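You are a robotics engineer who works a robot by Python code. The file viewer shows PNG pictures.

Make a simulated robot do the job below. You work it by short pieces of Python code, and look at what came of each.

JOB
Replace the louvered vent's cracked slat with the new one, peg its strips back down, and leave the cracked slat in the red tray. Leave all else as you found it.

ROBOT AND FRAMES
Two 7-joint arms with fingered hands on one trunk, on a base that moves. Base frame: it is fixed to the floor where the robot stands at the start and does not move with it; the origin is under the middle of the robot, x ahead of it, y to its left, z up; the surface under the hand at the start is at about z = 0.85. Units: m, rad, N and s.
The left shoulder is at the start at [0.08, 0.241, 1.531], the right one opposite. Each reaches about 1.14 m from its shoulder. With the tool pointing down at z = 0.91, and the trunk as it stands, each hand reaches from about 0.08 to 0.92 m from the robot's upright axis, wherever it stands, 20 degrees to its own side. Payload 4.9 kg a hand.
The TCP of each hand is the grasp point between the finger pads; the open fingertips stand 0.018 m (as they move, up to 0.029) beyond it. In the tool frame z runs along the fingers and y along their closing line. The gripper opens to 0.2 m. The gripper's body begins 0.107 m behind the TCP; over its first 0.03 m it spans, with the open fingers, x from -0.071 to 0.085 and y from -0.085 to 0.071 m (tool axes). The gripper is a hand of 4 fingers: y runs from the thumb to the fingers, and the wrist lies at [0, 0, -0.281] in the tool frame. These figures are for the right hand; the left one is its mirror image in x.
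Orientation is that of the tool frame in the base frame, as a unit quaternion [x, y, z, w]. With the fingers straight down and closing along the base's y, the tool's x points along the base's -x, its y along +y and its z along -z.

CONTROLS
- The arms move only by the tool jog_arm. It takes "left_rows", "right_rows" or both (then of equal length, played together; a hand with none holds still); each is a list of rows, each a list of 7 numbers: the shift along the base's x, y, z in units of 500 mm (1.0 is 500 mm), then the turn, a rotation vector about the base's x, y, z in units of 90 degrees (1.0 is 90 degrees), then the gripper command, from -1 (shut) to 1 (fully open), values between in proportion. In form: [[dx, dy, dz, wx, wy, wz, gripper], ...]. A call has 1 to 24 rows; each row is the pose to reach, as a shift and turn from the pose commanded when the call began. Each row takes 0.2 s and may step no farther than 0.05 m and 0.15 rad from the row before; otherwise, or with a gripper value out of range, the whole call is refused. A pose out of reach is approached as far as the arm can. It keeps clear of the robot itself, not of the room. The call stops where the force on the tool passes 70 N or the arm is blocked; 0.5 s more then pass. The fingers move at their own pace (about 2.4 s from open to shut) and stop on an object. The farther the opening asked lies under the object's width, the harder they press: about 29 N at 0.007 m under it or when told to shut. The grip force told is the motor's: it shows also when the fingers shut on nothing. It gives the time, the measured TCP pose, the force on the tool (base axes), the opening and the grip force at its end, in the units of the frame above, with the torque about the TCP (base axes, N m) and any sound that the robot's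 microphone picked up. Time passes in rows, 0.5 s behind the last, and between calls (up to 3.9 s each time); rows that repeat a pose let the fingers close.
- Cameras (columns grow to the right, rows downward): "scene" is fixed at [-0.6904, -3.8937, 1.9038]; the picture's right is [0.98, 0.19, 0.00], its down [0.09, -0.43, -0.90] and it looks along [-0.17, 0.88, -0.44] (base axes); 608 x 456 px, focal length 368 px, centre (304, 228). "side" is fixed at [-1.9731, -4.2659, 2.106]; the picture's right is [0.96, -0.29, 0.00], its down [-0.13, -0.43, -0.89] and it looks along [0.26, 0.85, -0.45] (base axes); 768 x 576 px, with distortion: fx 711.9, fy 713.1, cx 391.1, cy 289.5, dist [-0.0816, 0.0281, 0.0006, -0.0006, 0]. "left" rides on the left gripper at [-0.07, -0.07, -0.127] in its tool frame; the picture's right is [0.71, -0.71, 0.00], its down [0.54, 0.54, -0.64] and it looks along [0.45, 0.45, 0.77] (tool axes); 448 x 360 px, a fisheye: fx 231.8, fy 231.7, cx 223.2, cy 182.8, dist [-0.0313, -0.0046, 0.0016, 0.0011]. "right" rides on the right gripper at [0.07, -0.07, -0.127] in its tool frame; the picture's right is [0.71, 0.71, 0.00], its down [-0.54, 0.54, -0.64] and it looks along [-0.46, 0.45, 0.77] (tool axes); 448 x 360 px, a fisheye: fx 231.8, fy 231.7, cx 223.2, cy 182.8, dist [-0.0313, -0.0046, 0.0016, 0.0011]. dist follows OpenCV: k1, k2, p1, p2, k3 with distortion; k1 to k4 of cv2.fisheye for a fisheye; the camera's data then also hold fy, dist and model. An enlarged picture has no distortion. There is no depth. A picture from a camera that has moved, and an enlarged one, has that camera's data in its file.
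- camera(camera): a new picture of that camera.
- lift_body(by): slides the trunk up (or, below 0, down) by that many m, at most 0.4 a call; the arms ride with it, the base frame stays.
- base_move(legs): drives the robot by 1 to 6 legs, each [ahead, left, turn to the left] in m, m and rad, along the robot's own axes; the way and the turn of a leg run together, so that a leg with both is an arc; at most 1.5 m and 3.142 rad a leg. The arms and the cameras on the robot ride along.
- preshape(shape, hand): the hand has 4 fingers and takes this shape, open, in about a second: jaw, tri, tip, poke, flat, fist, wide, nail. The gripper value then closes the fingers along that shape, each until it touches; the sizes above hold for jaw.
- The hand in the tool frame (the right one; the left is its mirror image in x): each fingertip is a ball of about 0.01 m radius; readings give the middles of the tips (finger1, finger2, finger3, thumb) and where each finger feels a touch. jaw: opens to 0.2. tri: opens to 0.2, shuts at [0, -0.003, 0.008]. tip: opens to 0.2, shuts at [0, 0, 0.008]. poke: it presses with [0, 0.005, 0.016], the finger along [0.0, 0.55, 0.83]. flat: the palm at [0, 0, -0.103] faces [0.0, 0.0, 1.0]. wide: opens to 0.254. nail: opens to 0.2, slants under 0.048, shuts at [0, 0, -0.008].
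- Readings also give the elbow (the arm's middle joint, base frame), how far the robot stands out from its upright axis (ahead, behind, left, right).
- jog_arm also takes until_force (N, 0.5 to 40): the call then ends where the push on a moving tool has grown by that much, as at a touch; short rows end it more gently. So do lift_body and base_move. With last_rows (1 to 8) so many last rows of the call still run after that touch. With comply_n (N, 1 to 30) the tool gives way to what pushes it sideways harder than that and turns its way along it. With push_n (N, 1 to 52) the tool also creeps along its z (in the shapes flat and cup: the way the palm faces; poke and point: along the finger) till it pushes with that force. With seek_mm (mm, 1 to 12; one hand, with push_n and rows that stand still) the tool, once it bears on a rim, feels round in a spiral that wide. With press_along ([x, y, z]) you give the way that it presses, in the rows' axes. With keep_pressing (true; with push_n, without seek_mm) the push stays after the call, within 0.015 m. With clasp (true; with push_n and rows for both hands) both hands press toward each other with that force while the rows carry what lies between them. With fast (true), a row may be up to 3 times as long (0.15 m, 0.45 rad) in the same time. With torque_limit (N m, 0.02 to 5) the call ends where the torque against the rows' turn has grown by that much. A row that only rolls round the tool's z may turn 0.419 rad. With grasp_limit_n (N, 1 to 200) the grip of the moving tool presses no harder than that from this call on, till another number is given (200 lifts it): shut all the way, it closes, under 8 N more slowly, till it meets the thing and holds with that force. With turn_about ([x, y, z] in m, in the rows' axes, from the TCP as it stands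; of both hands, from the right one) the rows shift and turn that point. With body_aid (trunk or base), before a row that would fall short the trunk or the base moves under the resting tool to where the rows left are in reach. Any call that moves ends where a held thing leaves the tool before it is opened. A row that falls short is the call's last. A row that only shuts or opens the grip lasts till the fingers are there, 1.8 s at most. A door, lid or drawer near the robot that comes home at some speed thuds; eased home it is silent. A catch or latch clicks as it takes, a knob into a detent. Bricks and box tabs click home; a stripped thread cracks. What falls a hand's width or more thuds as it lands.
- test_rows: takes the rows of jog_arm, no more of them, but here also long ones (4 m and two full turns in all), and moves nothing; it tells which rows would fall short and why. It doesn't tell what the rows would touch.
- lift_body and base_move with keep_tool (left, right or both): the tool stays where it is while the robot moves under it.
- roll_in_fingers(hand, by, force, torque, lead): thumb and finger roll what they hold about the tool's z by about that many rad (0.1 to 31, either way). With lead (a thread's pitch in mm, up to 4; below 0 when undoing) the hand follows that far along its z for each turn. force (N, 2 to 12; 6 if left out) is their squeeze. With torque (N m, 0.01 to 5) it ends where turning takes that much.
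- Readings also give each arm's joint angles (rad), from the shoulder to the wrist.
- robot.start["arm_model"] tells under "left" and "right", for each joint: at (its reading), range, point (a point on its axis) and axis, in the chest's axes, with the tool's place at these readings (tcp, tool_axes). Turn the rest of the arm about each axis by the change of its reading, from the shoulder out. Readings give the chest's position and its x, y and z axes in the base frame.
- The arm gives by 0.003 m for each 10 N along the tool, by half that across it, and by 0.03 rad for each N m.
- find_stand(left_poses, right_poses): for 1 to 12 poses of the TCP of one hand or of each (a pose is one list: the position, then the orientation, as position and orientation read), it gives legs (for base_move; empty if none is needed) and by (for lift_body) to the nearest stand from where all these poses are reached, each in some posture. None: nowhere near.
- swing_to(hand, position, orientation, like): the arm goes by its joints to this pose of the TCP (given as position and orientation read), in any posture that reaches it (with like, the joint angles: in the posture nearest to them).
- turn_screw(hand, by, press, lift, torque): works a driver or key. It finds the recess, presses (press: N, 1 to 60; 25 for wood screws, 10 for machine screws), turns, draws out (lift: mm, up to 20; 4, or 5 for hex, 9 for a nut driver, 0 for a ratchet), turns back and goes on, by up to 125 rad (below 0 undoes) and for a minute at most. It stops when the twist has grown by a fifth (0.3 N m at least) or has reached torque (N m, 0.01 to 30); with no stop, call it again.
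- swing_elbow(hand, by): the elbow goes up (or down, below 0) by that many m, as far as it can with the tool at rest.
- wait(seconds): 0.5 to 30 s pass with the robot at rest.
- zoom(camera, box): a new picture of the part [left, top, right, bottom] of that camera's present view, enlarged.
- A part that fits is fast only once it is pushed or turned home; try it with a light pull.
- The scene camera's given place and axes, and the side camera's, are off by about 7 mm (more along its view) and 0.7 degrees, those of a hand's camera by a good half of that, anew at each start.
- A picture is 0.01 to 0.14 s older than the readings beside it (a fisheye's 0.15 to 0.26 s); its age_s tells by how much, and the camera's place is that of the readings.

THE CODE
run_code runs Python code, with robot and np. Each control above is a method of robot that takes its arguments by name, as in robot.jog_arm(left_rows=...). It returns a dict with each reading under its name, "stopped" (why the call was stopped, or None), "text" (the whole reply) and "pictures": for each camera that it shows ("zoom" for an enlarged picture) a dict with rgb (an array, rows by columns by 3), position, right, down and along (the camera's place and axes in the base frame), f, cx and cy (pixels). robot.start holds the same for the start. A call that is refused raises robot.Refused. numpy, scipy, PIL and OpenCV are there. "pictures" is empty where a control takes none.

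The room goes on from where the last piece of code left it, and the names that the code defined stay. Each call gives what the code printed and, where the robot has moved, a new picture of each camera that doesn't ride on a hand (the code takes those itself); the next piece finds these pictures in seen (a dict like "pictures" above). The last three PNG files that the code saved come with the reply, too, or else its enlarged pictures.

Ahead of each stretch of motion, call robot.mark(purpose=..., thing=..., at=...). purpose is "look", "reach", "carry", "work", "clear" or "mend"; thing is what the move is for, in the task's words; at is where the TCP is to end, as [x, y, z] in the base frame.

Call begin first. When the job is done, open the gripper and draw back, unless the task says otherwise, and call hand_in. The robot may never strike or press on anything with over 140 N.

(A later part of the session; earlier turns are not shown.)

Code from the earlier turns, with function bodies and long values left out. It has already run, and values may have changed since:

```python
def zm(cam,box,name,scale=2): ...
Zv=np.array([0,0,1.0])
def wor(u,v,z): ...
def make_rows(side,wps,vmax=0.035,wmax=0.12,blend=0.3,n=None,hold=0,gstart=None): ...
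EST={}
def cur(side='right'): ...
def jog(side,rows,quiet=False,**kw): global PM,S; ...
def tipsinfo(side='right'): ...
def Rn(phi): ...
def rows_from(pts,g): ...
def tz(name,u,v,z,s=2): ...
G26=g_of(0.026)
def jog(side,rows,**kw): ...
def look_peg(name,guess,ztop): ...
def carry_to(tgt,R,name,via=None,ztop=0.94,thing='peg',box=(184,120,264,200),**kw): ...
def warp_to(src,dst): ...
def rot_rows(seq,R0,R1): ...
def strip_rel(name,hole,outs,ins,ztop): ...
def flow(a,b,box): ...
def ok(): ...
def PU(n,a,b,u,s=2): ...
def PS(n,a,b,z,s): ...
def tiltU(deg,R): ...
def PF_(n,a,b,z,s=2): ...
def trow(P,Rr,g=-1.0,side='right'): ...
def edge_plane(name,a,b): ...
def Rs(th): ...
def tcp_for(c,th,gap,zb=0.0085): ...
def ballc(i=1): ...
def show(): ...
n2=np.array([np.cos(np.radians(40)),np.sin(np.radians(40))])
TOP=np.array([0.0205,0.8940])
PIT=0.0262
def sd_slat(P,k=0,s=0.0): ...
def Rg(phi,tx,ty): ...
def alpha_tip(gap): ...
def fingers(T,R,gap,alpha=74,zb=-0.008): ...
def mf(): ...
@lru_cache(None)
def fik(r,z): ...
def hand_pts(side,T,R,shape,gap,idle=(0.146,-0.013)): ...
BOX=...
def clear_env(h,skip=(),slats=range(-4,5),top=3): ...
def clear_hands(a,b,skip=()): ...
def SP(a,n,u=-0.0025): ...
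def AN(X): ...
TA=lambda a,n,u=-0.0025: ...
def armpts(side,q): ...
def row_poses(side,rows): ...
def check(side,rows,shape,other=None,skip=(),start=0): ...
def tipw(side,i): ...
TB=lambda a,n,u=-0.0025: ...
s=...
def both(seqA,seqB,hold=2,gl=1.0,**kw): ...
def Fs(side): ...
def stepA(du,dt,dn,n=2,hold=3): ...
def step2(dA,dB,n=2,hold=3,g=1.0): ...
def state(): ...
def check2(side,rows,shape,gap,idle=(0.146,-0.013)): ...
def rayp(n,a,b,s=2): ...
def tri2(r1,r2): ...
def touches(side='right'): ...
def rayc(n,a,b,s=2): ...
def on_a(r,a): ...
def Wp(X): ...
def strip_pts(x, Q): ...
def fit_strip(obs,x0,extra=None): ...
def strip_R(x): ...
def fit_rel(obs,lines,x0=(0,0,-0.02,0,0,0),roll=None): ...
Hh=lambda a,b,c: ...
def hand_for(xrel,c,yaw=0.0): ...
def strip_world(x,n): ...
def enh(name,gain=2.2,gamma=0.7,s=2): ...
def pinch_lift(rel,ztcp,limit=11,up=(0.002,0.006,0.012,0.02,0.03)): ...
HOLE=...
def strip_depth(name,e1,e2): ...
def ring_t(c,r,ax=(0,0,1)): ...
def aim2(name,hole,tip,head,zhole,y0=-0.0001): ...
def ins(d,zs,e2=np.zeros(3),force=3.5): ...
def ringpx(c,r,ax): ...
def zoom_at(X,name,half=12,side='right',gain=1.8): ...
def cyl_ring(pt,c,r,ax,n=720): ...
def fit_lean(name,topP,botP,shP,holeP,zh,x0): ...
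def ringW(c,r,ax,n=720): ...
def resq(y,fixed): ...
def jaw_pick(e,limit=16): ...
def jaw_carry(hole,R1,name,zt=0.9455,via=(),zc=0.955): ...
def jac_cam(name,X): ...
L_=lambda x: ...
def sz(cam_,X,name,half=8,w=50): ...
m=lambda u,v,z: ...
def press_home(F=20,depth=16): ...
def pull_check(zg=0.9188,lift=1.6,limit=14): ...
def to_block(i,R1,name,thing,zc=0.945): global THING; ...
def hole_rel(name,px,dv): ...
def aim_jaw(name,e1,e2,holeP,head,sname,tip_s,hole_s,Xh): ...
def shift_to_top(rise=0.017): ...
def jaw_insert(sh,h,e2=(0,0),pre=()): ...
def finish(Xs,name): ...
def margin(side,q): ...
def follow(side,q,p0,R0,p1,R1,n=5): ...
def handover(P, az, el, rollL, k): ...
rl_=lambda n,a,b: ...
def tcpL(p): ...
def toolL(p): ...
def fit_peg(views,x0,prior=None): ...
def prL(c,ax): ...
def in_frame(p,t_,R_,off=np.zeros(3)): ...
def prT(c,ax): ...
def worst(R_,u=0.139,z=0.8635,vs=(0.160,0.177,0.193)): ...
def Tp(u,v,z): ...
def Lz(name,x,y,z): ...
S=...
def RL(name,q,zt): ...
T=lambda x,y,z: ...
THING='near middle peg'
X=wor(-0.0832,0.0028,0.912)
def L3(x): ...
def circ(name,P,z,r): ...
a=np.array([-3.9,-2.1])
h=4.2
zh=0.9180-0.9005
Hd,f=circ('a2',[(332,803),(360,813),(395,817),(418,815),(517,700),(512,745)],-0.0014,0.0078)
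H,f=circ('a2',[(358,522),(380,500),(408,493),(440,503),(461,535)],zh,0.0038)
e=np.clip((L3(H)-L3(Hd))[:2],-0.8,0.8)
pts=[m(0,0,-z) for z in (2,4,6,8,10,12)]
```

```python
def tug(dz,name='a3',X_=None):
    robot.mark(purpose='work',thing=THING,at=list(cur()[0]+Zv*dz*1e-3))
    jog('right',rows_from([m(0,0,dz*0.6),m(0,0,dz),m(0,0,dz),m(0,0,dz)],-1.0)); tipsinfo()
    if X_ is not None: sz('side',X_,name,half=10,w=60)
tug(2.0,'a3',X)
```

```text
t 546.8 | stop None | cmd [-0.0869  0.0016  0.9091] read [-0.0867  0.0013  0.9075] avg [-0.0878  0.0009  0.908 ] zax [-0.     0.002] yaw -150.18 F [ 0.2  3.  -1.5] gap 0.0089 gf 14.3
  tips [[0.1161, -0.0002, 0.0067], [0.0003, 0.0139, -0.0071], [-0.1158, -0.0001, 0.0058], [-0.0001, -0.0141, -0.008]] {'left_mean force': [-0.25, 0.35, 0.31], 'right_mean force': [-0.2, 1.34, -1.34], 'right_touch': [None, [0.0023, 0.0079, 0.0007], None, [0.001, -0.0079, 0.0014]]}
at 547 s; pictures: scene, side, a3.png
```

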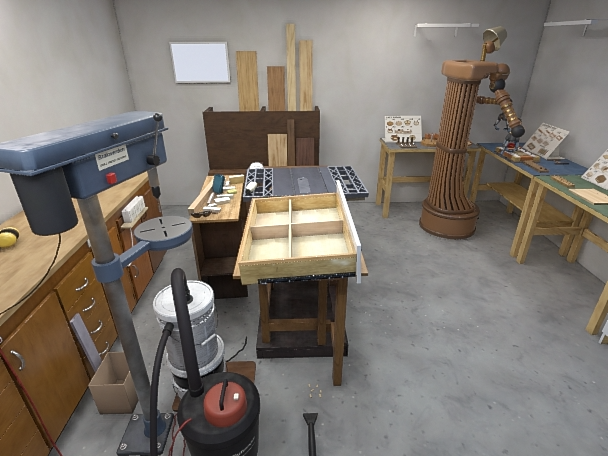

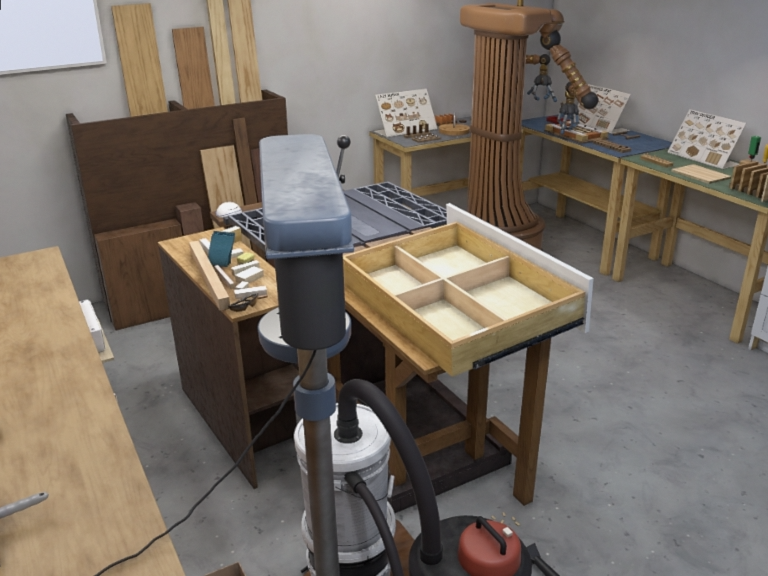

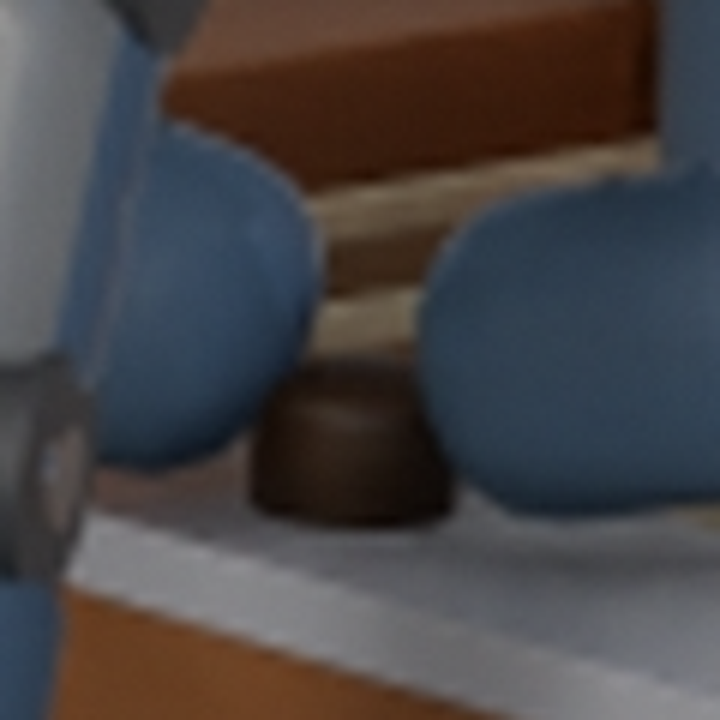

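```python
BOX['pegnM']=([-0.093,-0.0052,0.9],[-0.077,0.0108,0.9096])
for phi in (60,75,85,90,95,100,105):
    print(phi,[(float(a),b,c) for a,b,c in clear_env(hand_pts('right',wor(-0.030,-0.4406,0.878),Rn(phi),'nail',0.026),top=6) if c not in('rk0','table')][:3])
p,R=cur(); R1=Rn(98); tgt=wor(-0.030,-0.4406,0.895)
up=p.copy(); up[2]=0.94; t2=tgt.copy(); t2[2]=0.925
rows=make_rows('right',[(up,R),(wor(-0.06,-0.22,0.945),Rn(80)),(t2,R1),(tgt+Zv*0.003,R1)],vmax=0.04); fin=list(rows[-1]); fin[2]-=0.003/0.5; rows+=[fin]*3
rows=[r[:6]+[G26] for r in rows]
print(len(rows),robot.test_rows(right_rows=rows)['text'])
print([clear_env(hand_pts('right',p_,R_,'nail',0.026),slats=range(-5,4),top=1)[0] for p_,R_,g in row_poses('right',rows)])
```

```text
60 [(-4.1, 'f22', 'rk1'), (4.0, 'f22', 'rack'), (143.4, 'x+2', 'sheet')]
75 [(0.1, 'f22', 'rk1'), (4.0, 'f22', 'rack'), (130.3, 'x+2', 'sheet')]
85 [(3.8, 'f22', 'rk1'), (4.0, 'f22', 'rack'), (126.3, 'x+2', 'sheet')]
90 [(4.0, 'f22', 'rack'), (5.7, 'f22', 'rk1'), (125.8, 'x+2', 'sheet')]
95 [(4.0, 'f22', 'rack'), (7.6, 'f22', 'rk1'), (126.3, 'x+2', 'sheet')]
100 [(4.0, 'f22', 'rack'), (9.5, 'f22', 'rk1'), (127.8, 'x+2', 'sheet')]
105 [(4.0, 'f22', 'rack'), (11.5, 'f22', 'rk1'), (130.3, 'x+2', 'sheet')]
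17 every row is in reach
right fingertips at the last pose, as now bent (base frame): [[0.879, -0.385, 0.888], [0.765, -0.409, 0.902], [0.648, -0.405, 0.887], [0.762, -0.382, 0.902]]
Traceback (most recent call last):
  File "code329", line 10, in <module>
    print([clear_env(hand_pts('right',p_,R_,'nail',0.026),slats=range(-5,4),top=1)[0] for p_,R_,g in row_poses('right',rows)])
           ~~~~~~~~~^^^^^^^^^^^^^^^^^^^^^^^^^^^^^^^^^^^^^^^^^^^^^^^^^^^^^^^^^^^^^^
  File "code157", line 44, in clear_env
    d=np.hypot(np.maximum(sd_slat(X,k),0),np.maximum(np.abs(X[:,0]+0.0025)-0.072,0))-r; d[~keep]=9; i=d.argmin(); res.append((round(d[i]*1e3,1),nm[i],'slat%d'%k))
                          ~~~~~~~^^^^^
  File "code132", line 6, in sd_slat
    q=np.atleast_2d(P)[:,1:]-(TOP+[k*PIT,0]+s*t2); a=q@t2; b=q@n2
                              ~~~~~~~~~~~~~^~~~~
ValueError: operands could not be broadcast together with shapes (2,) (3,)
at 547 s; pictures: scene, side
```

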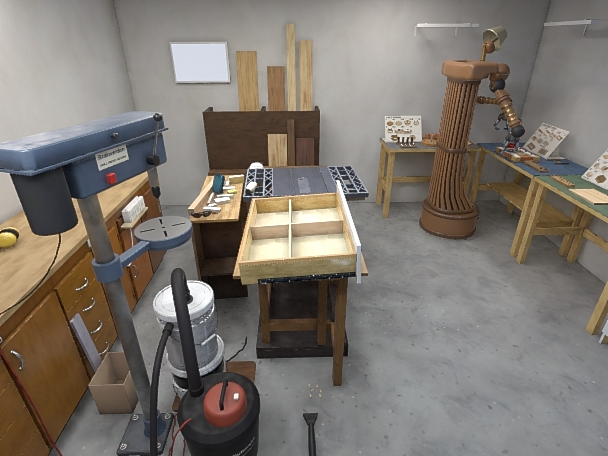

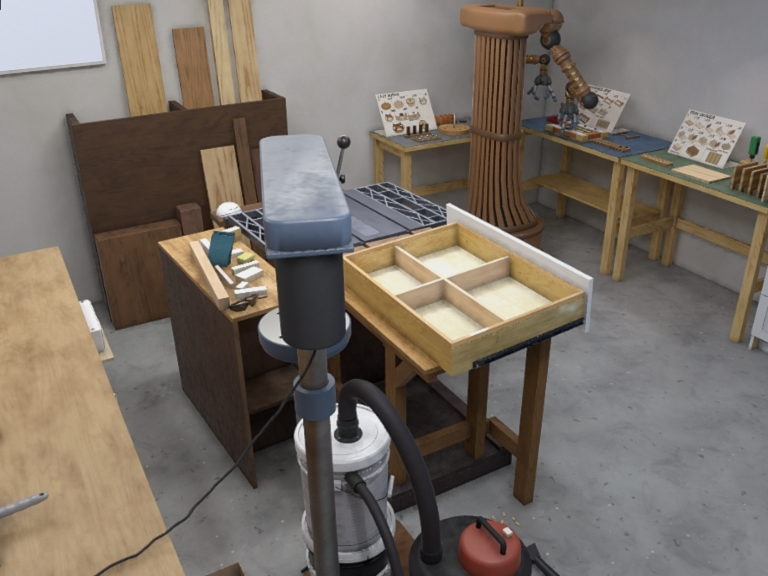

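```python
print(n2,TOP,PIT,s)
for cand in (np.array([n2[1],-n2[0]]),np.array([-n2[1],n2[0]])):
    t2=cand
    print(cand,[(float(a),b,c) for a,b,c in clear_env(hand_pts('right',wor(*HOLE['nM'],0.9065),Rn(44),'nail',0.011,idle=(0.116,0.007)),slats=range(-5,4),skip=('th2','f22'),top=2)])
```

```text
[0.766  0.6428] [0.0205 0.894 ] 0.0262 {'stopped': None, 'text': "t: 283.3\nleft_position: [0.6553, 0.2003, 0.9242]\nleft_orientation: [0.618, 0.78, 0.061, -0.075]\nleft_ft_force: [-1.6, 7.1, 4.0]\nleft_mean force: [-0.98, 6.99, 5.22]\nleft_ft_torque: [-0.65, -0.15, 0.08]\nleft_finger_gap: 0.0139\nleft_finger_force: 0.1\nleft_shape: nail\nleft_fingertips: [[-0.1468, 0.0018, -0.0148], [-0.0004, 0.0159, -0.0077], [0.1456, 0.0003, -0.0126], [-0.0004, -0.017, -0.0082]]\nleft_touch: [[-0.1584, -0.004, -0.0124], -, -, -]\nleft_joint angles: [0.483, 0.916, -1.817, 1.784, 0.836, -1.695, 1.361]\nleft_elbow: [0.4596, 0.5076, 1.2541]\nright_position: [0.5533, 0.0048, 0.916]\nright_orientation: [-0.128, 0.936, 0.289, -0.155]\nright_ft_force: [0.3, -6.1, -4.4]\nright_mean force: [0.5, -6.35, -4.63]\nright_ft_torque: [-0.21, 0.63, -0.88]\nright_finger_gap: 0.0144\nright_finger_force: 0.2\nright_shape: nail\nright_fingertips: [[0.146, -0.0002, -0.0133], [0.0003, 0.0167, -0.0078], [-0.1453, 0.0001, -0.014], [-0.0004, -0.0161, -0.0081]]\nright_touch: [-, -, [-0.1394, 0.0056, -0.02], -]\nright_joint angles: [1.45, 0.995, -2.271, 2.032, 1.379, -1.038, -0.923]\nright_elbow: [0.4757, -0.4916, 1.2645]\nleft joints allow a turn about the tool's z of: [4.712, -2.094]\nright joints allow a turn about the tool's z of: [4.014, -2.094]\ntrunk travel left (down, up): [-0.55, 0.29]\nrobot x, y, heading: [0.1646, 0.0429, 0.275]\nstands out: [0.597, 0.3, 0.433, 0.687]\nchest position: [0.1733, 0.0412, 1.5321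]\nchest axes: [[0.9622, 0.2722, -0.0034], [-0.2722, 0.9622, 0.0012], [0.0036, -0.0003, 1.0]]", 't': 283.3, 'left_position': [0.6553, 0.2003, 0.9242], 'left_orientation': [0.618, 0.78, 0.061, -0.075], 'left_ft_force': [-1.6, 7.1, 4.0], 'left_mean force': [-0.98, 6.99, 5.22], 'left_ft_torque': [-0.65, -0.15, 0.08], 'left_finger_gap': 0.0139, 'left_finger_force': 0.1, 'left_shape': 'nail', 'left_fingertips': [[-0.1468, 0.0018, -0.0148], [-0.0004, 0.0159, -0.0077], [0.1456, 0.0003, -0.0126], [-0.0004, -0.017, -0.0082]], 'left_touch': [[-0.1584, -0.004, -0.0124], None, None, None], 'left_joint angles': [0.483, 0.916, -1.817, 1.784, 0.836, -1.695, 1.361], 'left_elbow': [0.4596, 0.5076, 1.2541], 'right_position': [0.5533, 0.0048, 0.916], 'right_orientation': [-0.128, 0.936, 0.289, -0.155], 'right_ft_force': [0.3, -6.1, -4.4], 'right_mean force': [0.5, -6.35, -4.63], 'right_ft_torque': [-0.21, 0.63, -0.88], 'right_finger_gap': 0.0144, 'right_finger_force': 0.2, 'right_shape': 'nail', 'right_fingertips': [[0.146, -0.0002, -0.0133], [0.0003, 0.0167, -0.0078], [-0.1453, 0.0001, -0.014], [-0.0004, -0.0161, -0.0081]], 'right_touch': [None, None, [-0.1394, 0.0056, -0.02], None], 'right_joint angles': [1.45, 0.995, -2.271, 2.032, 1.379, -1.038, -0.923], 'right_elbow': [0.4757, -0.4916, 1.2645], "left joints allow a turn about the tool's z of": [4.712, -2.094], "right joints allow a turn about the tool's z of": [4.014, -2.094], 'trunk travel left (down, up)': [-0.55, 0.29], 'robot x, y, heading': [0.1646, 0.0429, 0.275], 'stands out': [0.597, 0.3, 0.433, 0.687], 'chest position': [0.1733, 0.0412, 1.5321], 'chest axes': [[0.9622, 0.2722, -0.0034], [-0.2722, 0.9622, 0.0012], [0.0036, -0.0003, 1.0]], 'pictures': {}}
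[ 0.6428 -0.766 ] [(-10.0, 'x+2', 'slat3'), (-7.9, 'f21', 'slat-1')]
[-0.6428  0.766 ] [(2.5, 'x+2', 'slat3'), (3.8, 'x+2', 'slat2')]
at 547 s; pictures: none, as the robot has not moved
```

```python
THING='near right peg'
def leave_to(tgt,R1,via,ztop,name='a2',zup=0.94):
    p,R=cur(); EST['right']=(PM.copy(),R)
    robot.mark(purpose='clear',thing='seated peg',at=list(p+Zv*0.03))
    jog('right',rows_from([np.zeros(3)],G26),quiet=True)
    p,R=cur(); up=p.copy(); up[2]=zup; tt=tgt.copy(); tt[2]=max(tgt[2]+0.02,0.925)
    rows=make_rows('right',[(up,R)]+via+[(tt,R1),(tgt+Zv*0.003,R1)],vmax=0.04); fin=list(rows[-1]); fin[2]-=0.003/0.5; rows+=[fin]*3
    c=min(clear_env(hand_pts('right',p_,R_,'nail',0.026),slats=range(-5,4),top=1)[0] for p_,R_,g in row_poses('right',rows)[2:]); print('least clearance',c)
    t_=robot.test_rows(right_rows=rows)['text']
    if not t_.startswith('every') or c[0]<3: print(t_); return None
    robot.mark(purpose='reach',thing=THING,at=list(tgt))
    jog('right',rows); tipsinfo()
    g=tgt.copy(); g[2]=ztop
    return look_peg(name,g,ztop)
rel=leave_to(wor(-0.030,-0.4406,0.894),Rn(98),[(wor(-0.06,-0.22,0.945),Rn(80))],0.8812)
zm('side',[566,114,598,138],'a3')
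```

```text
least clearance (np.float64(15.4), 'f22', 'rk0')
t 552.6 | stop None | cmd [-0.03   -0.4406  0.894 ] read [-0.0291 -0.4402  0.894 ] avg [-0.0301 -0.4408  0.8936] zax [ 0.001 -0.006] yaw 172.04 F [ 0.2 -0.4  0. ] gap 0.0265 gf 0.1
  tips [[0.1452, 0.0, -0.0118], [0.0002, 0.0218, -0.0081], [-0.1436, 0.0002, -0.0105], [0.0, -0.0233, -0.0082]] {'left_mean force': [-0.01, 0.05, 0.09], 'right_mean force': [-0.08, -0.04, -0.14]}
peg [-0.0341 -0.442   0.8808] r 0.00771 rel [-0.003  -0.0005 -0.0125] free depth [-0.0006  0.001  -0.009 ]
at 553 s; pictures: scene, side, a2.png, a3.png
```

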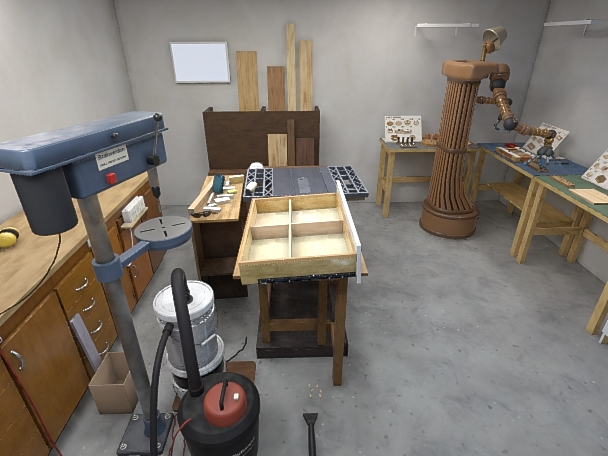

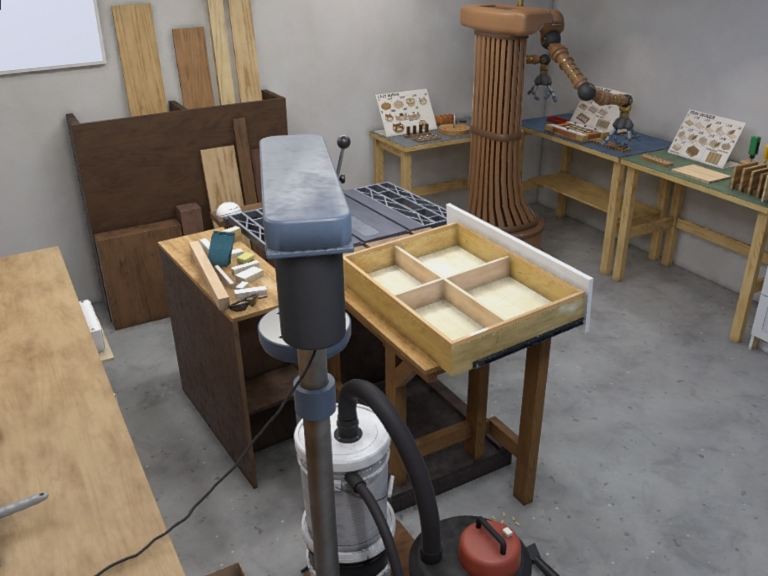

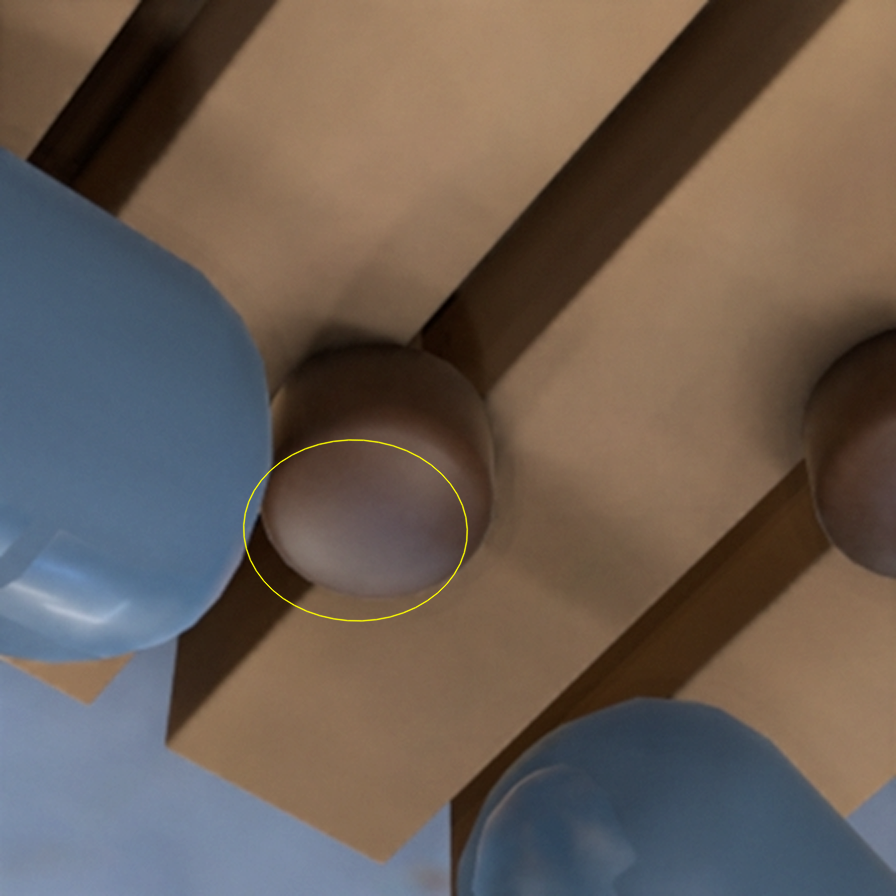

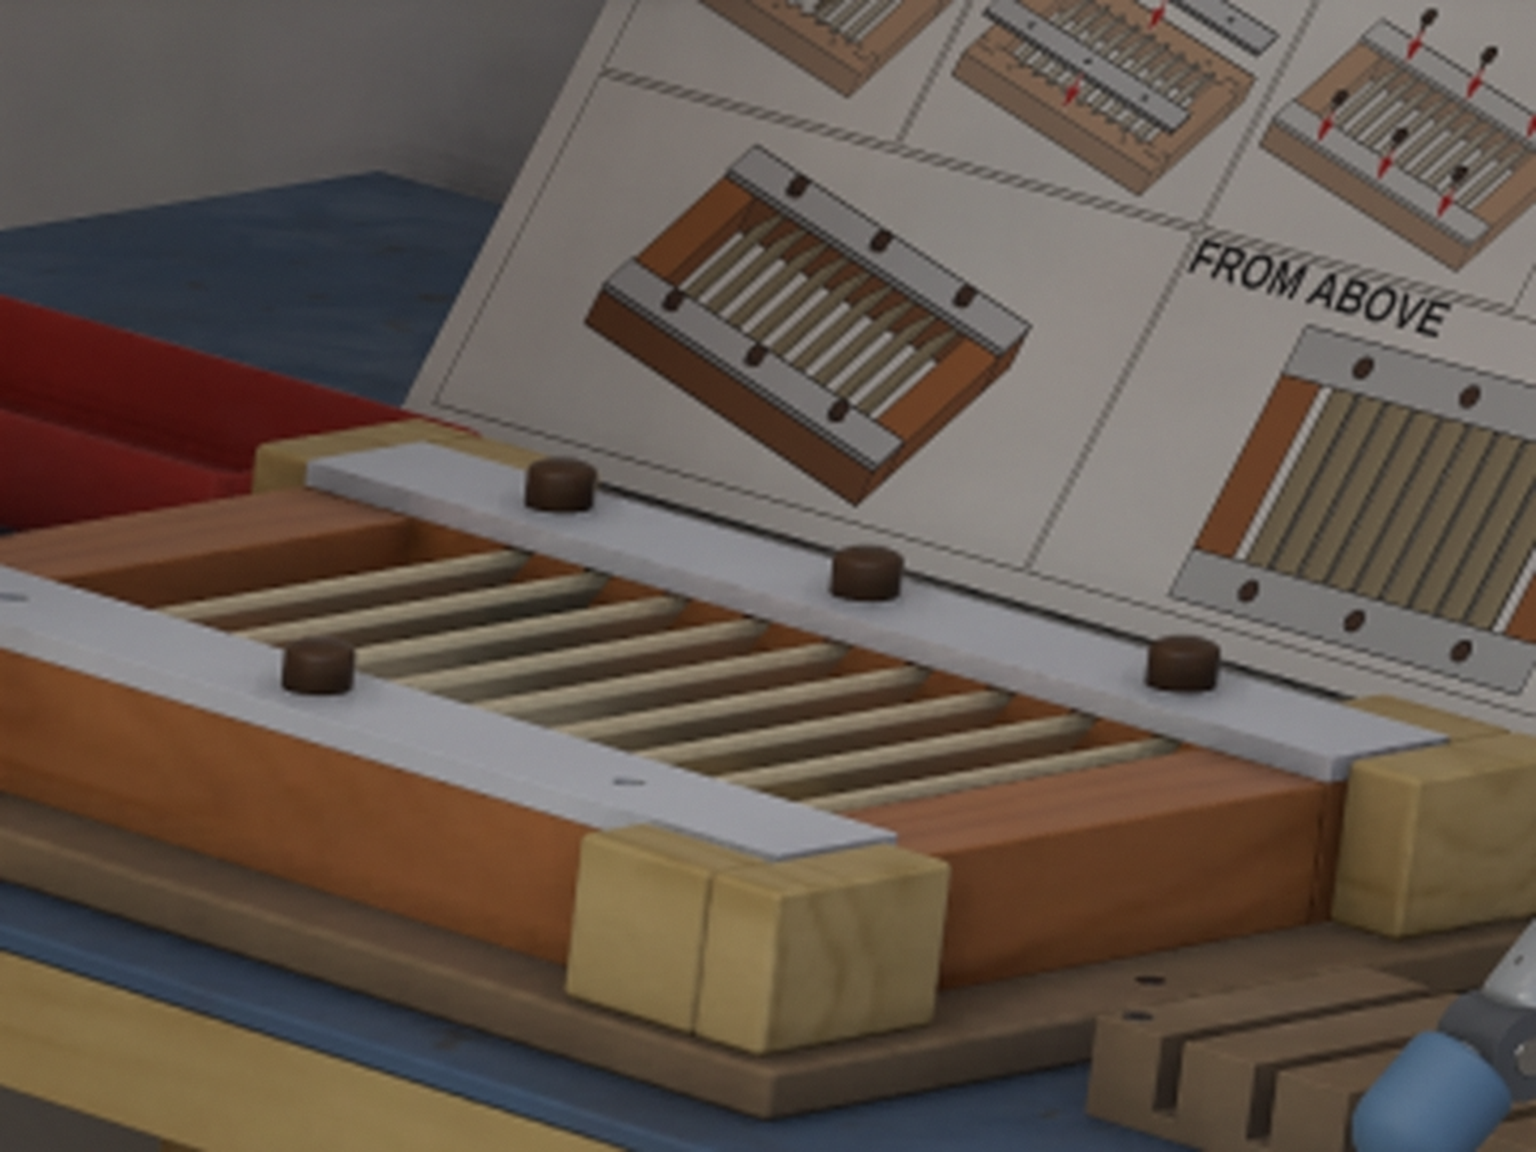

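```python
zt=0.5*(cur()[0][2]+PM[2])
A,f=circ('a2',[(262,505),(290,567),(340,591),(390,597),(450,578),(485,525),(494,490)],zt-0.8804,0.0078); print('top',(A*1e3).round(2),f)
B,f=circ('a2',[(275,397),(310,357),(370,342),(440,357),(483,400),(493,440)],zt-0.872,0.0079); print('foot',(B*1e3).round(2),f)
E=np.array([tz('a2',*q,zt-0.872) for q in ((420,333),(708,0),(490,390),(845,0))]); print([L3(e).round(2) for e in E])
print(L3(A).round(2),L3(B).round(2))
```

```text
top [-0.35  0.48 13.33] [ 0.05  0.19 -0.09 -0.    0.09 -0.22  0.33]
foot [-0.19  0.36 21.73] [ 0.08  0.17 -0.12 -0.06  0.02  0.18]
[array([  8.29,   2.47, -21.73]), array([ 38.52,   2.62, -21.73]), array([  7.54,  -4.22, -21.73]), array([ 43.7 ,  -4.22, -21.73])]
[ -0.42  -0.42 -13.33] [ -0.24  -0.33 -21.73]
at 553 s; pictures: none, as the robot has not moved
```

```python
R=cur()[1]; rel=R.apply([-0.0003+0.0005,0.0004,0])
DEST=wor(-0.0853,-0.0975,0.928)
okk=pinch_lift(rel,0.8778,limit=11,up=(0.002,0.007,0.014,0.024,0.036))
print(okk); zm('right',[184,110,264,190],'a1'); enh('a1',1.5)
print([(float(a),b,c) for a,b,c in clear_env(hand_pts('right',wor(*HOLE['nR'],0.9055),Rn(63.5),'nail',0.011,idle=(0.116,0.007)),slats=range(-5,4),skip=('th2','f22'),top=3)])
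if okk and S['right_finger_gap']>0.0085:
    del BOX['rk0']
    carry_to(DEST,Rn(63.5),'a2',via=[(wor(-0.045,-0.34,0.945),Rn(88))],ztop=0.944,thing=THING,box=(184,110,264,190)); enh('a2',1.2)
    X=wor(-0.0853,-0.0975,0.912); sz('side',X,'a3',half=10,w=60)
```

```text
t 553.7 | stop None | cmd [-0.0299 -0.4412  0.8778] read [-0.0301 -0.4396  0.8796] avg [-0.0301 -0.4394  0.8787] zax [-0.    -0.002] yaw 171.47 F [-0.6 -0.1  0.2] gap 0.0265 gf 0.0
t 555.4 | stop None | cmd [-0.03   -0.4402  0.8783] read [-0.0288 -0.4403  0.8779] avg [-0.0291 -0.4399  0.8782] zax [-0.    -0.002] yaw 171.47 F [-0.4 -0.8  2.2] gap 0.0097 gf 10.0
  tips [[0.1287, -0.0007, -0.0006], [-0.0006, 0.015, -0.008], [-0.1318, -0.0003, -0.0016], [0.0004, -0.013, -0.0094]] {'left_mean force': [-0.1, 0.03, -0.01], 'right_mean force': [-0.05, 0.13, 1.49], 'right_touch': [None, [0.0, 0.0087, 0.0], None, [-0.0009, -0.007, 0.0009]]}
t 556.9 | stop None | cmd [-0.03   -0.4402  0.9143] read [-0.03   -0.4391  0.9148] avg [-0.0302 -0.4395  0.9149] zax [-0.001 -0.004] yaw 171.47 F [-0.4 -0.6 -1.1] gap 0.0091 gf 10.7
  tips [[0.1238, -0.0008, 0.0028], [-0.0006, 0.015, -0.008], [-0.1164, 0.0001, 0.0063], [0.0004, -0.013, -0.0094]] {'right_touch': [None, [0.0002, 0.0093, 0.0011], None, [-0.0009, -0.0068, 0.0]]}
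True
[(2.0, 'x+2', 'slat-2'), (2.9, 'x+2', 'slat-3'), (8.8, 'f21', 'nstrip')]
t 560.8 | stop None | cmd [-0.0853 -0.0975  0.928 ] read [-0.0842 -0.0978  0.9268] avg [-0.085  -0.0974  0.9268] zax [ 0.    -0.002] yaw -153.59 F [ 0.5 -0.   0.3] gap 0.0091 gf 10.4
  tips [[0.1238, -0.0008, 0.0028], [-0.0006, 0.015, -0.008], [-0.1158, 0.0, 0.0059], [0.0004, -0.013, -0.0094]] {'left_mean force': [0.09, -0.14, 0.09], 'right_mean force': [-0.06, -0.18, 0.09], 'right_touch': [None, [-0.0003, 0.0094, 0.0007], None, [-0.0004, -0.0076, 0.0008]]}
at 561 s; pictures: scene, side, a1.png, a2.png, a3.png
```

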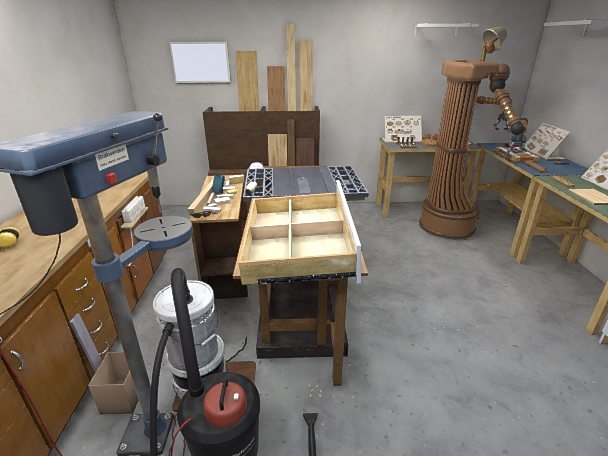

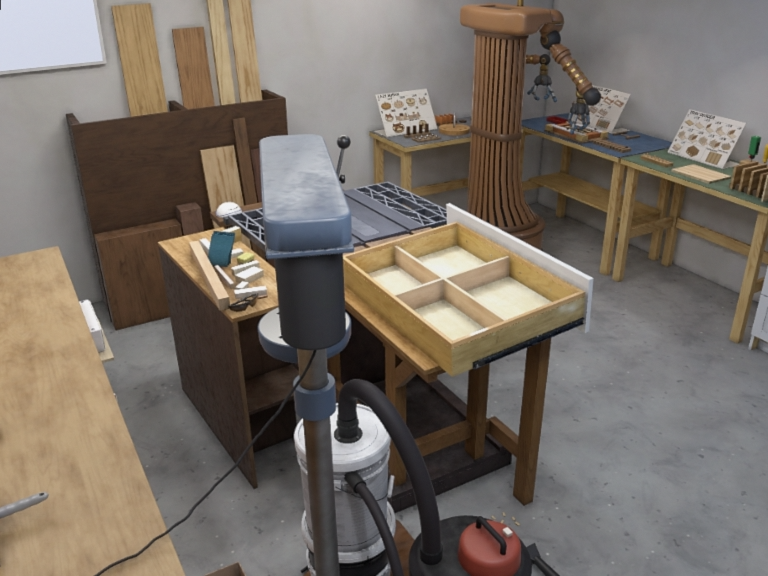

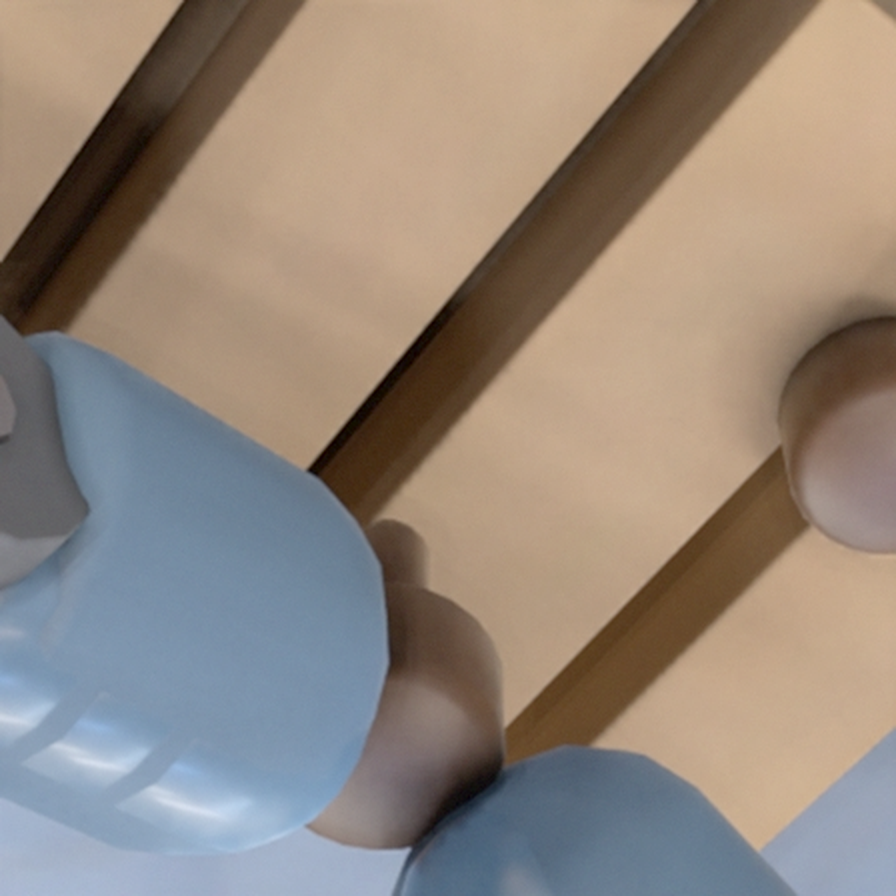

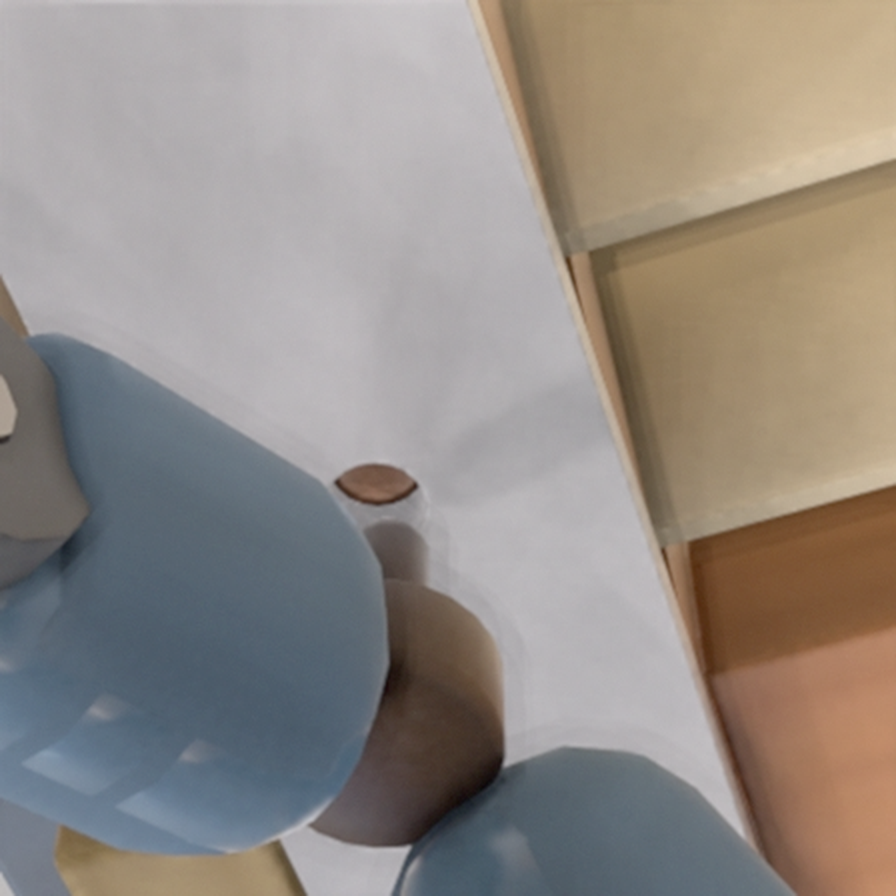

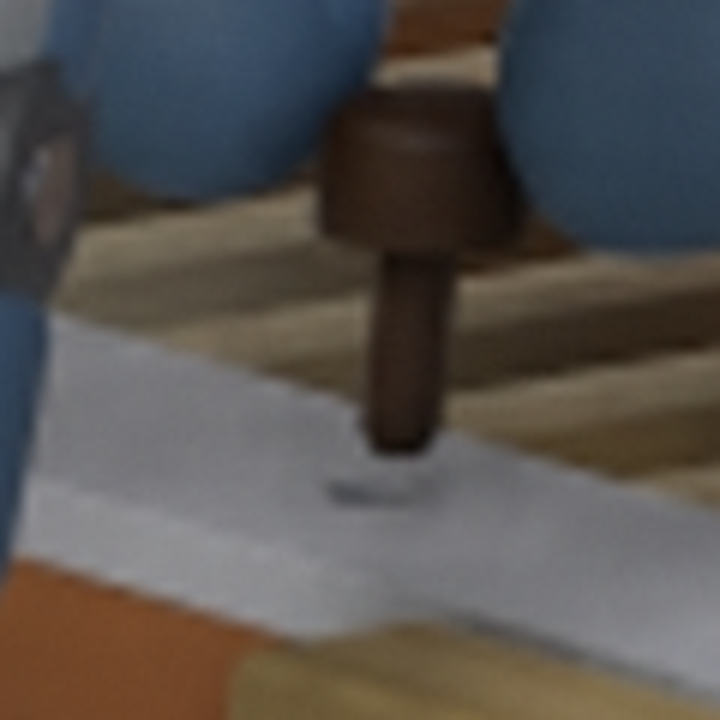

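```python
zh=0.5*(cur()[0][2]+PM[2])-0.9005
zs=strip_depth('a2',[(470,0),(750,840)],[(0,275),(281,842)]); print('depth',zs,zh); zh=0.6*zs+0.4*zh
H,f=circ('a2',[(335,483),(355,466),(378,463),(402,468),(417,485),(428,505)],zh,0.0038); print('hole',L3(H).round(2),(H*1e3).round(2),f)
for zt in (-0.003,-0.002,-0.001):
    Hd,f=circ('a2',[(312,825),(345,841),(385,846),(410,845),(505,745),(500,772)],zt,0.0078); print('head',zt,L3(Hd).round(2),(Hd*1e3).round(2),f)
for zt in (0.020,0.021,0.022):
    Tt,f=circ('a2',[(366,529),(388,520),(415,528),(429,555)],zt,0.003); print('tip',zt,L3(Tt).round(2),(Tt*1e3).round(2),f)
J=jac_cam('a3',X); print(J.round(2))
```

```text
depth 0.02607898386603899 0.026593516252170213
hole [ -0.2    0.21 -26.28] [-0.09 -0.28 26.28] [-0.16  0.07  0.04  0.12 -0.21  0.  ]
head -0.003 [0.91 0.37 3.  ] [ 0.98  0.07 -3.  ] [-0.17  0.03  0.02  0.12  0.02 -0.14]
head -0.002 [ 0.65 -0.46  2.  ] [ 0.37  0.7  -2.  ] [-0.13  0.03  0.01  0.1   0.04 -0.13]
head -0.001 [ 0.39 -1.29  1.  ] [-0.23  1.33 -1.  ] [-0.1   0.04 -0.    0.08  0.06 -0.13]
tip 0.02 [  0.77  -0.12 -20.  ] [ 0.63  0.45 20.  ] [-0.18  0.1   0.07 -0.14]
tip 0.021 [  0.55  -0.74 -21.  ] [ 0.16  0.91 21.  ] [-0.17  0.09  0.06 -0.13]
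tip 0.022 [  0.34  -1.35 -22.  ] [-0.3   1.36 22.  ] [-0.16  0.09  0.06 -0.13]
[[ 10.12  -9.52   1.6 ]
 [ -1.68  -2.91 -13.45]]
at 561 s; pictures: none, as the robot has not moved
```

```python
def seat(a,h,X):
    a=np.array(a)
    robot.mark(purpose='work',thing=THING,at=list(cur()[0]+m(*a,-h-16)))
    jog('right',rows_from([m(*(a*0.8),-h*0.4),m(*a,-h+0.3),m(*a,-h-2),m(*a,-h-4.5)],-1.0),until_force=2.5)
    if ok():
        jog('right',rows_from([m(0,0,-z) for z in (2.5,5,8,11,14,17,20,22)],-1.0),until_force=19,grasp_limit_n=14)
    tipsinfo(); zm('right',[184,110,264,190],'a2'); enh('a2',1.2); sz('side',X,'a3',half=10,w=60)
seat((-0.45,0.95),3.3,X)
```

```text
t 562.2 | stop None | cmd [-0.0856 -0.0965  0.9196] read [-0.0852 -0.0974  0.9189] avg [-0.0854 -0.0975  0.9193] zax [ 0.    -0.002] yaw -153.59 F [0.2 0.1 0.2] gap 0.0087 gf 10.9
t 564.5 | stop stopped in row 8 (right hand): the force on the tool changed by as much as was asked; the commanded pose now lies on the row's line, as far along as the tool got | cmd [-0.0855 -0.0971  0.8974] read [-0.0852 -0.0952  0.9059] avg [-0.086  -0.0957  0.9069] zax [ 0.    -0.002] yaw -153.48 F [-1.9  1.1  4.6] gap 0.0095 gf 14.0
  tips [[0.1285, 0.0005, -0.0009], [0.0002, 0.0153, -0.0075], [-0.1158, 0.0, 0.0059], [0.0004, -0.013, -0.0094]] {'right_touch': [None, [0.0001, 0.0087, 0.0003], None, [-0.0009, -0.0068, -0.0001]]}
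at 565 s; pictures: scene, side, a2.png, a3.png
```

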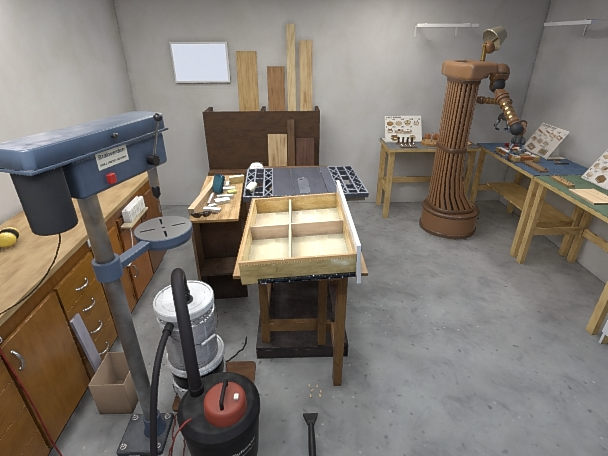

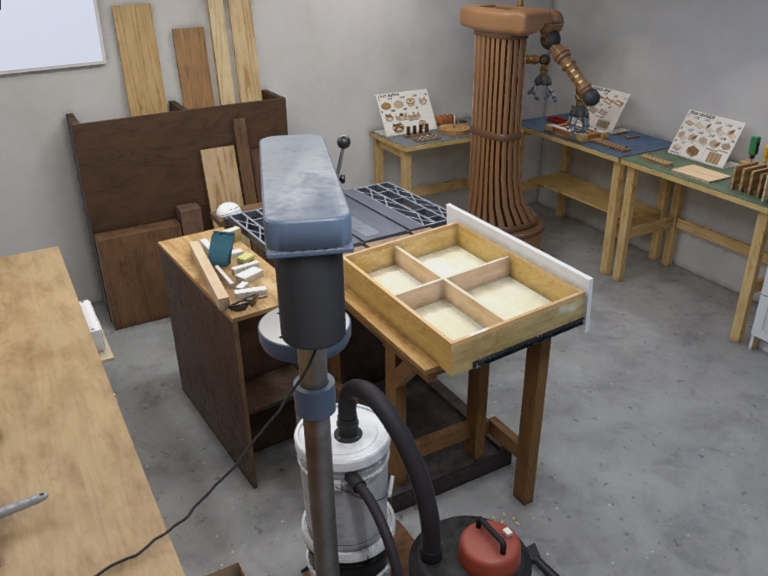

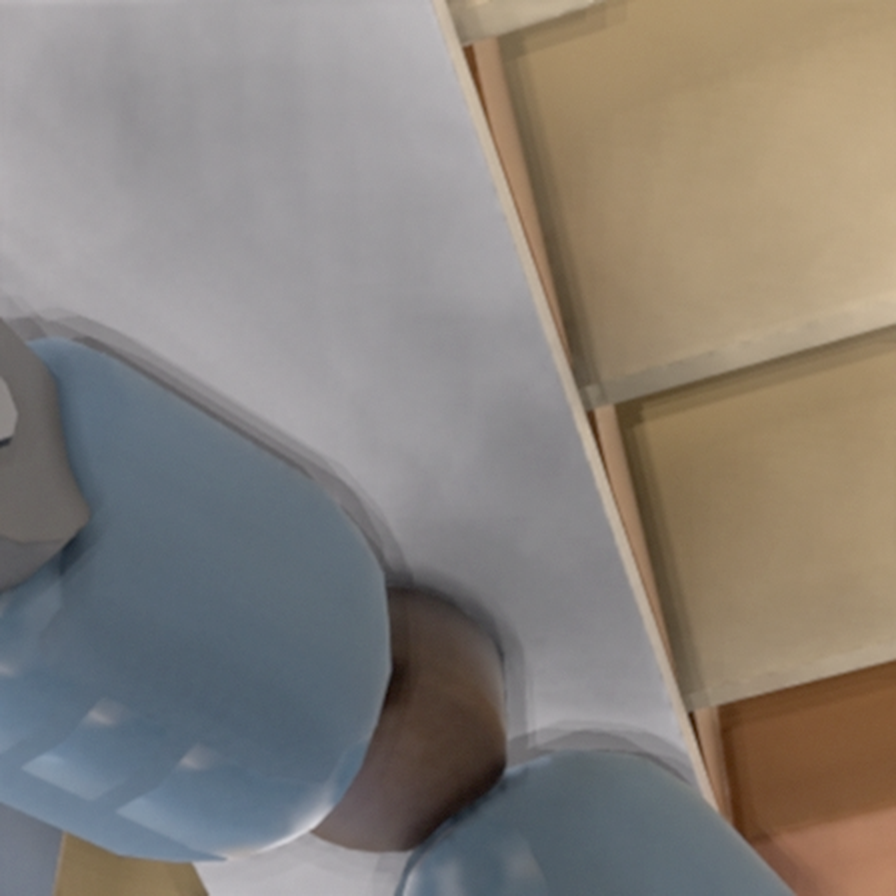

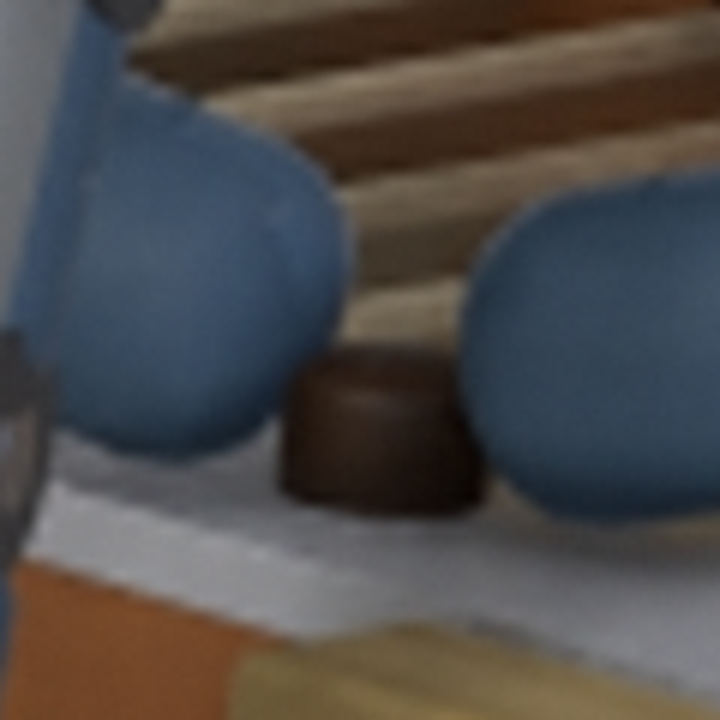

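```python
tug(2.6,'a3',X); Fz=S['right_mean force'][2]; print(Fz)
```

```text
t 565.4 | stop None | cmd [-0.086  -0.0957  0.9095] read [-0.0854 -0.0961  0.9082] avg [-0.0861 -0.0965  0.9085] zax [ 0.    -0.002] yaw -153.59 F [-0.3 -0.1 -0.3] gap 0.0085 gf 14.5
  tips [[0.1285, 0.0005, -0.0009], [0.0001, 0.0148, -0.0067], [-0.1158, 0.0, 0.0059], [0.0004, -0.013, -0.0094]] {'left_mean force': [-0.15, -0.32, 0.23], 'right_mean force': [-1.29, 1.07, -2.81], 'right_touch': [None, [-0.0002, 0.0093, 0.0008], None, [-0.0018, -0.0073, 0.0013]]}
-2.81
at 565 s; pictures: scene, side, a3.png
```

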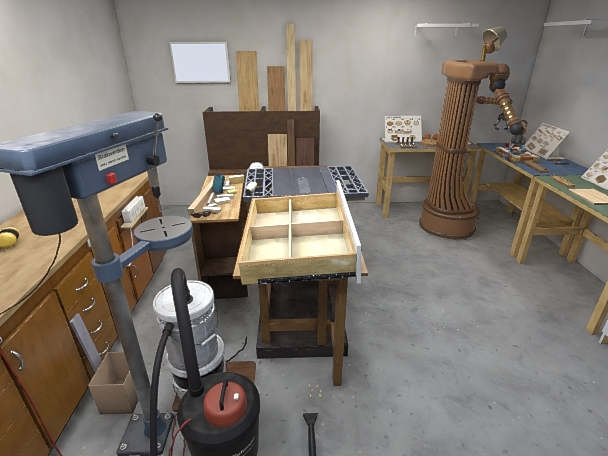

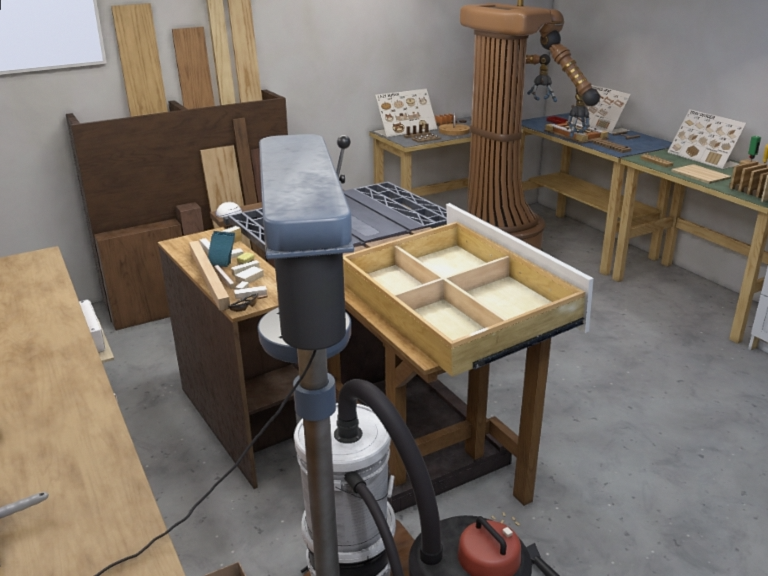

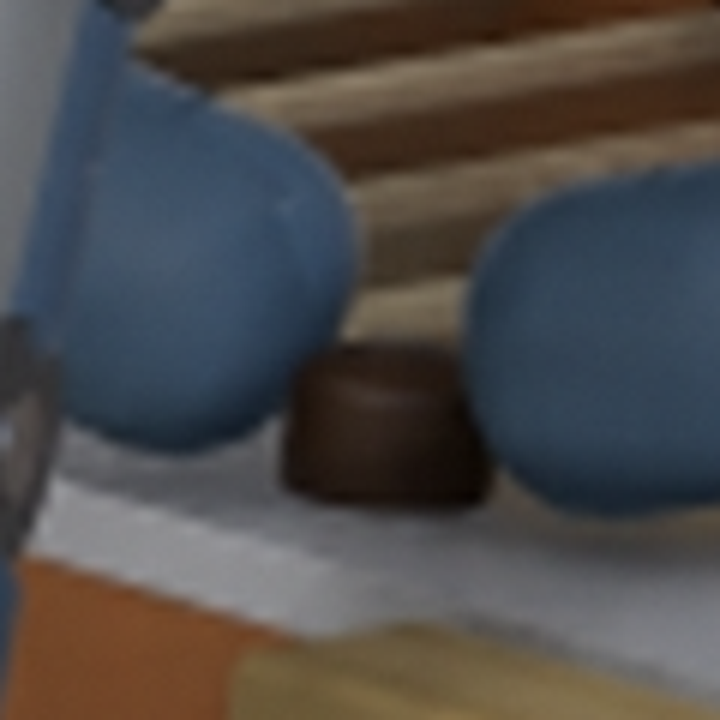

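```python
THING='near left peg'
BOX['pegnR']=([-0.093,-0.1048,0.9],[-0.077,-0.0888,0.9096])
Xn=X.copy()
rel=leave_to(wor(-0.0065,-0.4696,0.894),Rn(50),[(wor(-0.06,-0.24,0.945),Rn(58))],0.8812)
sz('side',Xn,'a3',half=10,w=60)
```

```text
least clearance (np.float64(13.6), 'th2', 'rk1')
t 570.9 | stop None | cmd [-0.0065 -0.4696  0.894 ] read [-0.0045 -0.4708  0.8952] avg [-0.0055 -0.4711  0.8944] zax [0.001 0.002] yaw -140.28 F [ 0.3 -1.   0.6] gap 0.0261 gf 0.0
  tips [[0.1426, 0.0, -0.0111], [-0.0006, 0.0218, -0.0084], [-0.1464, -0.0007, -0.013], [0.0006, -0.0232, -0.0083]] {'left_mean force': [-0.25, 0.22, 0.1], 'right_mean force': [-0.11, 0.1, -0.31]}
peg [-0.0071 -0.4702  0.8805] r 0.00778 rel [-0.0006  0.0012 -0.0131] free depth [-0.0004  0.0022 -0.0117]
at 571 s; pictures: scene, side, a2.png, a3.png
```

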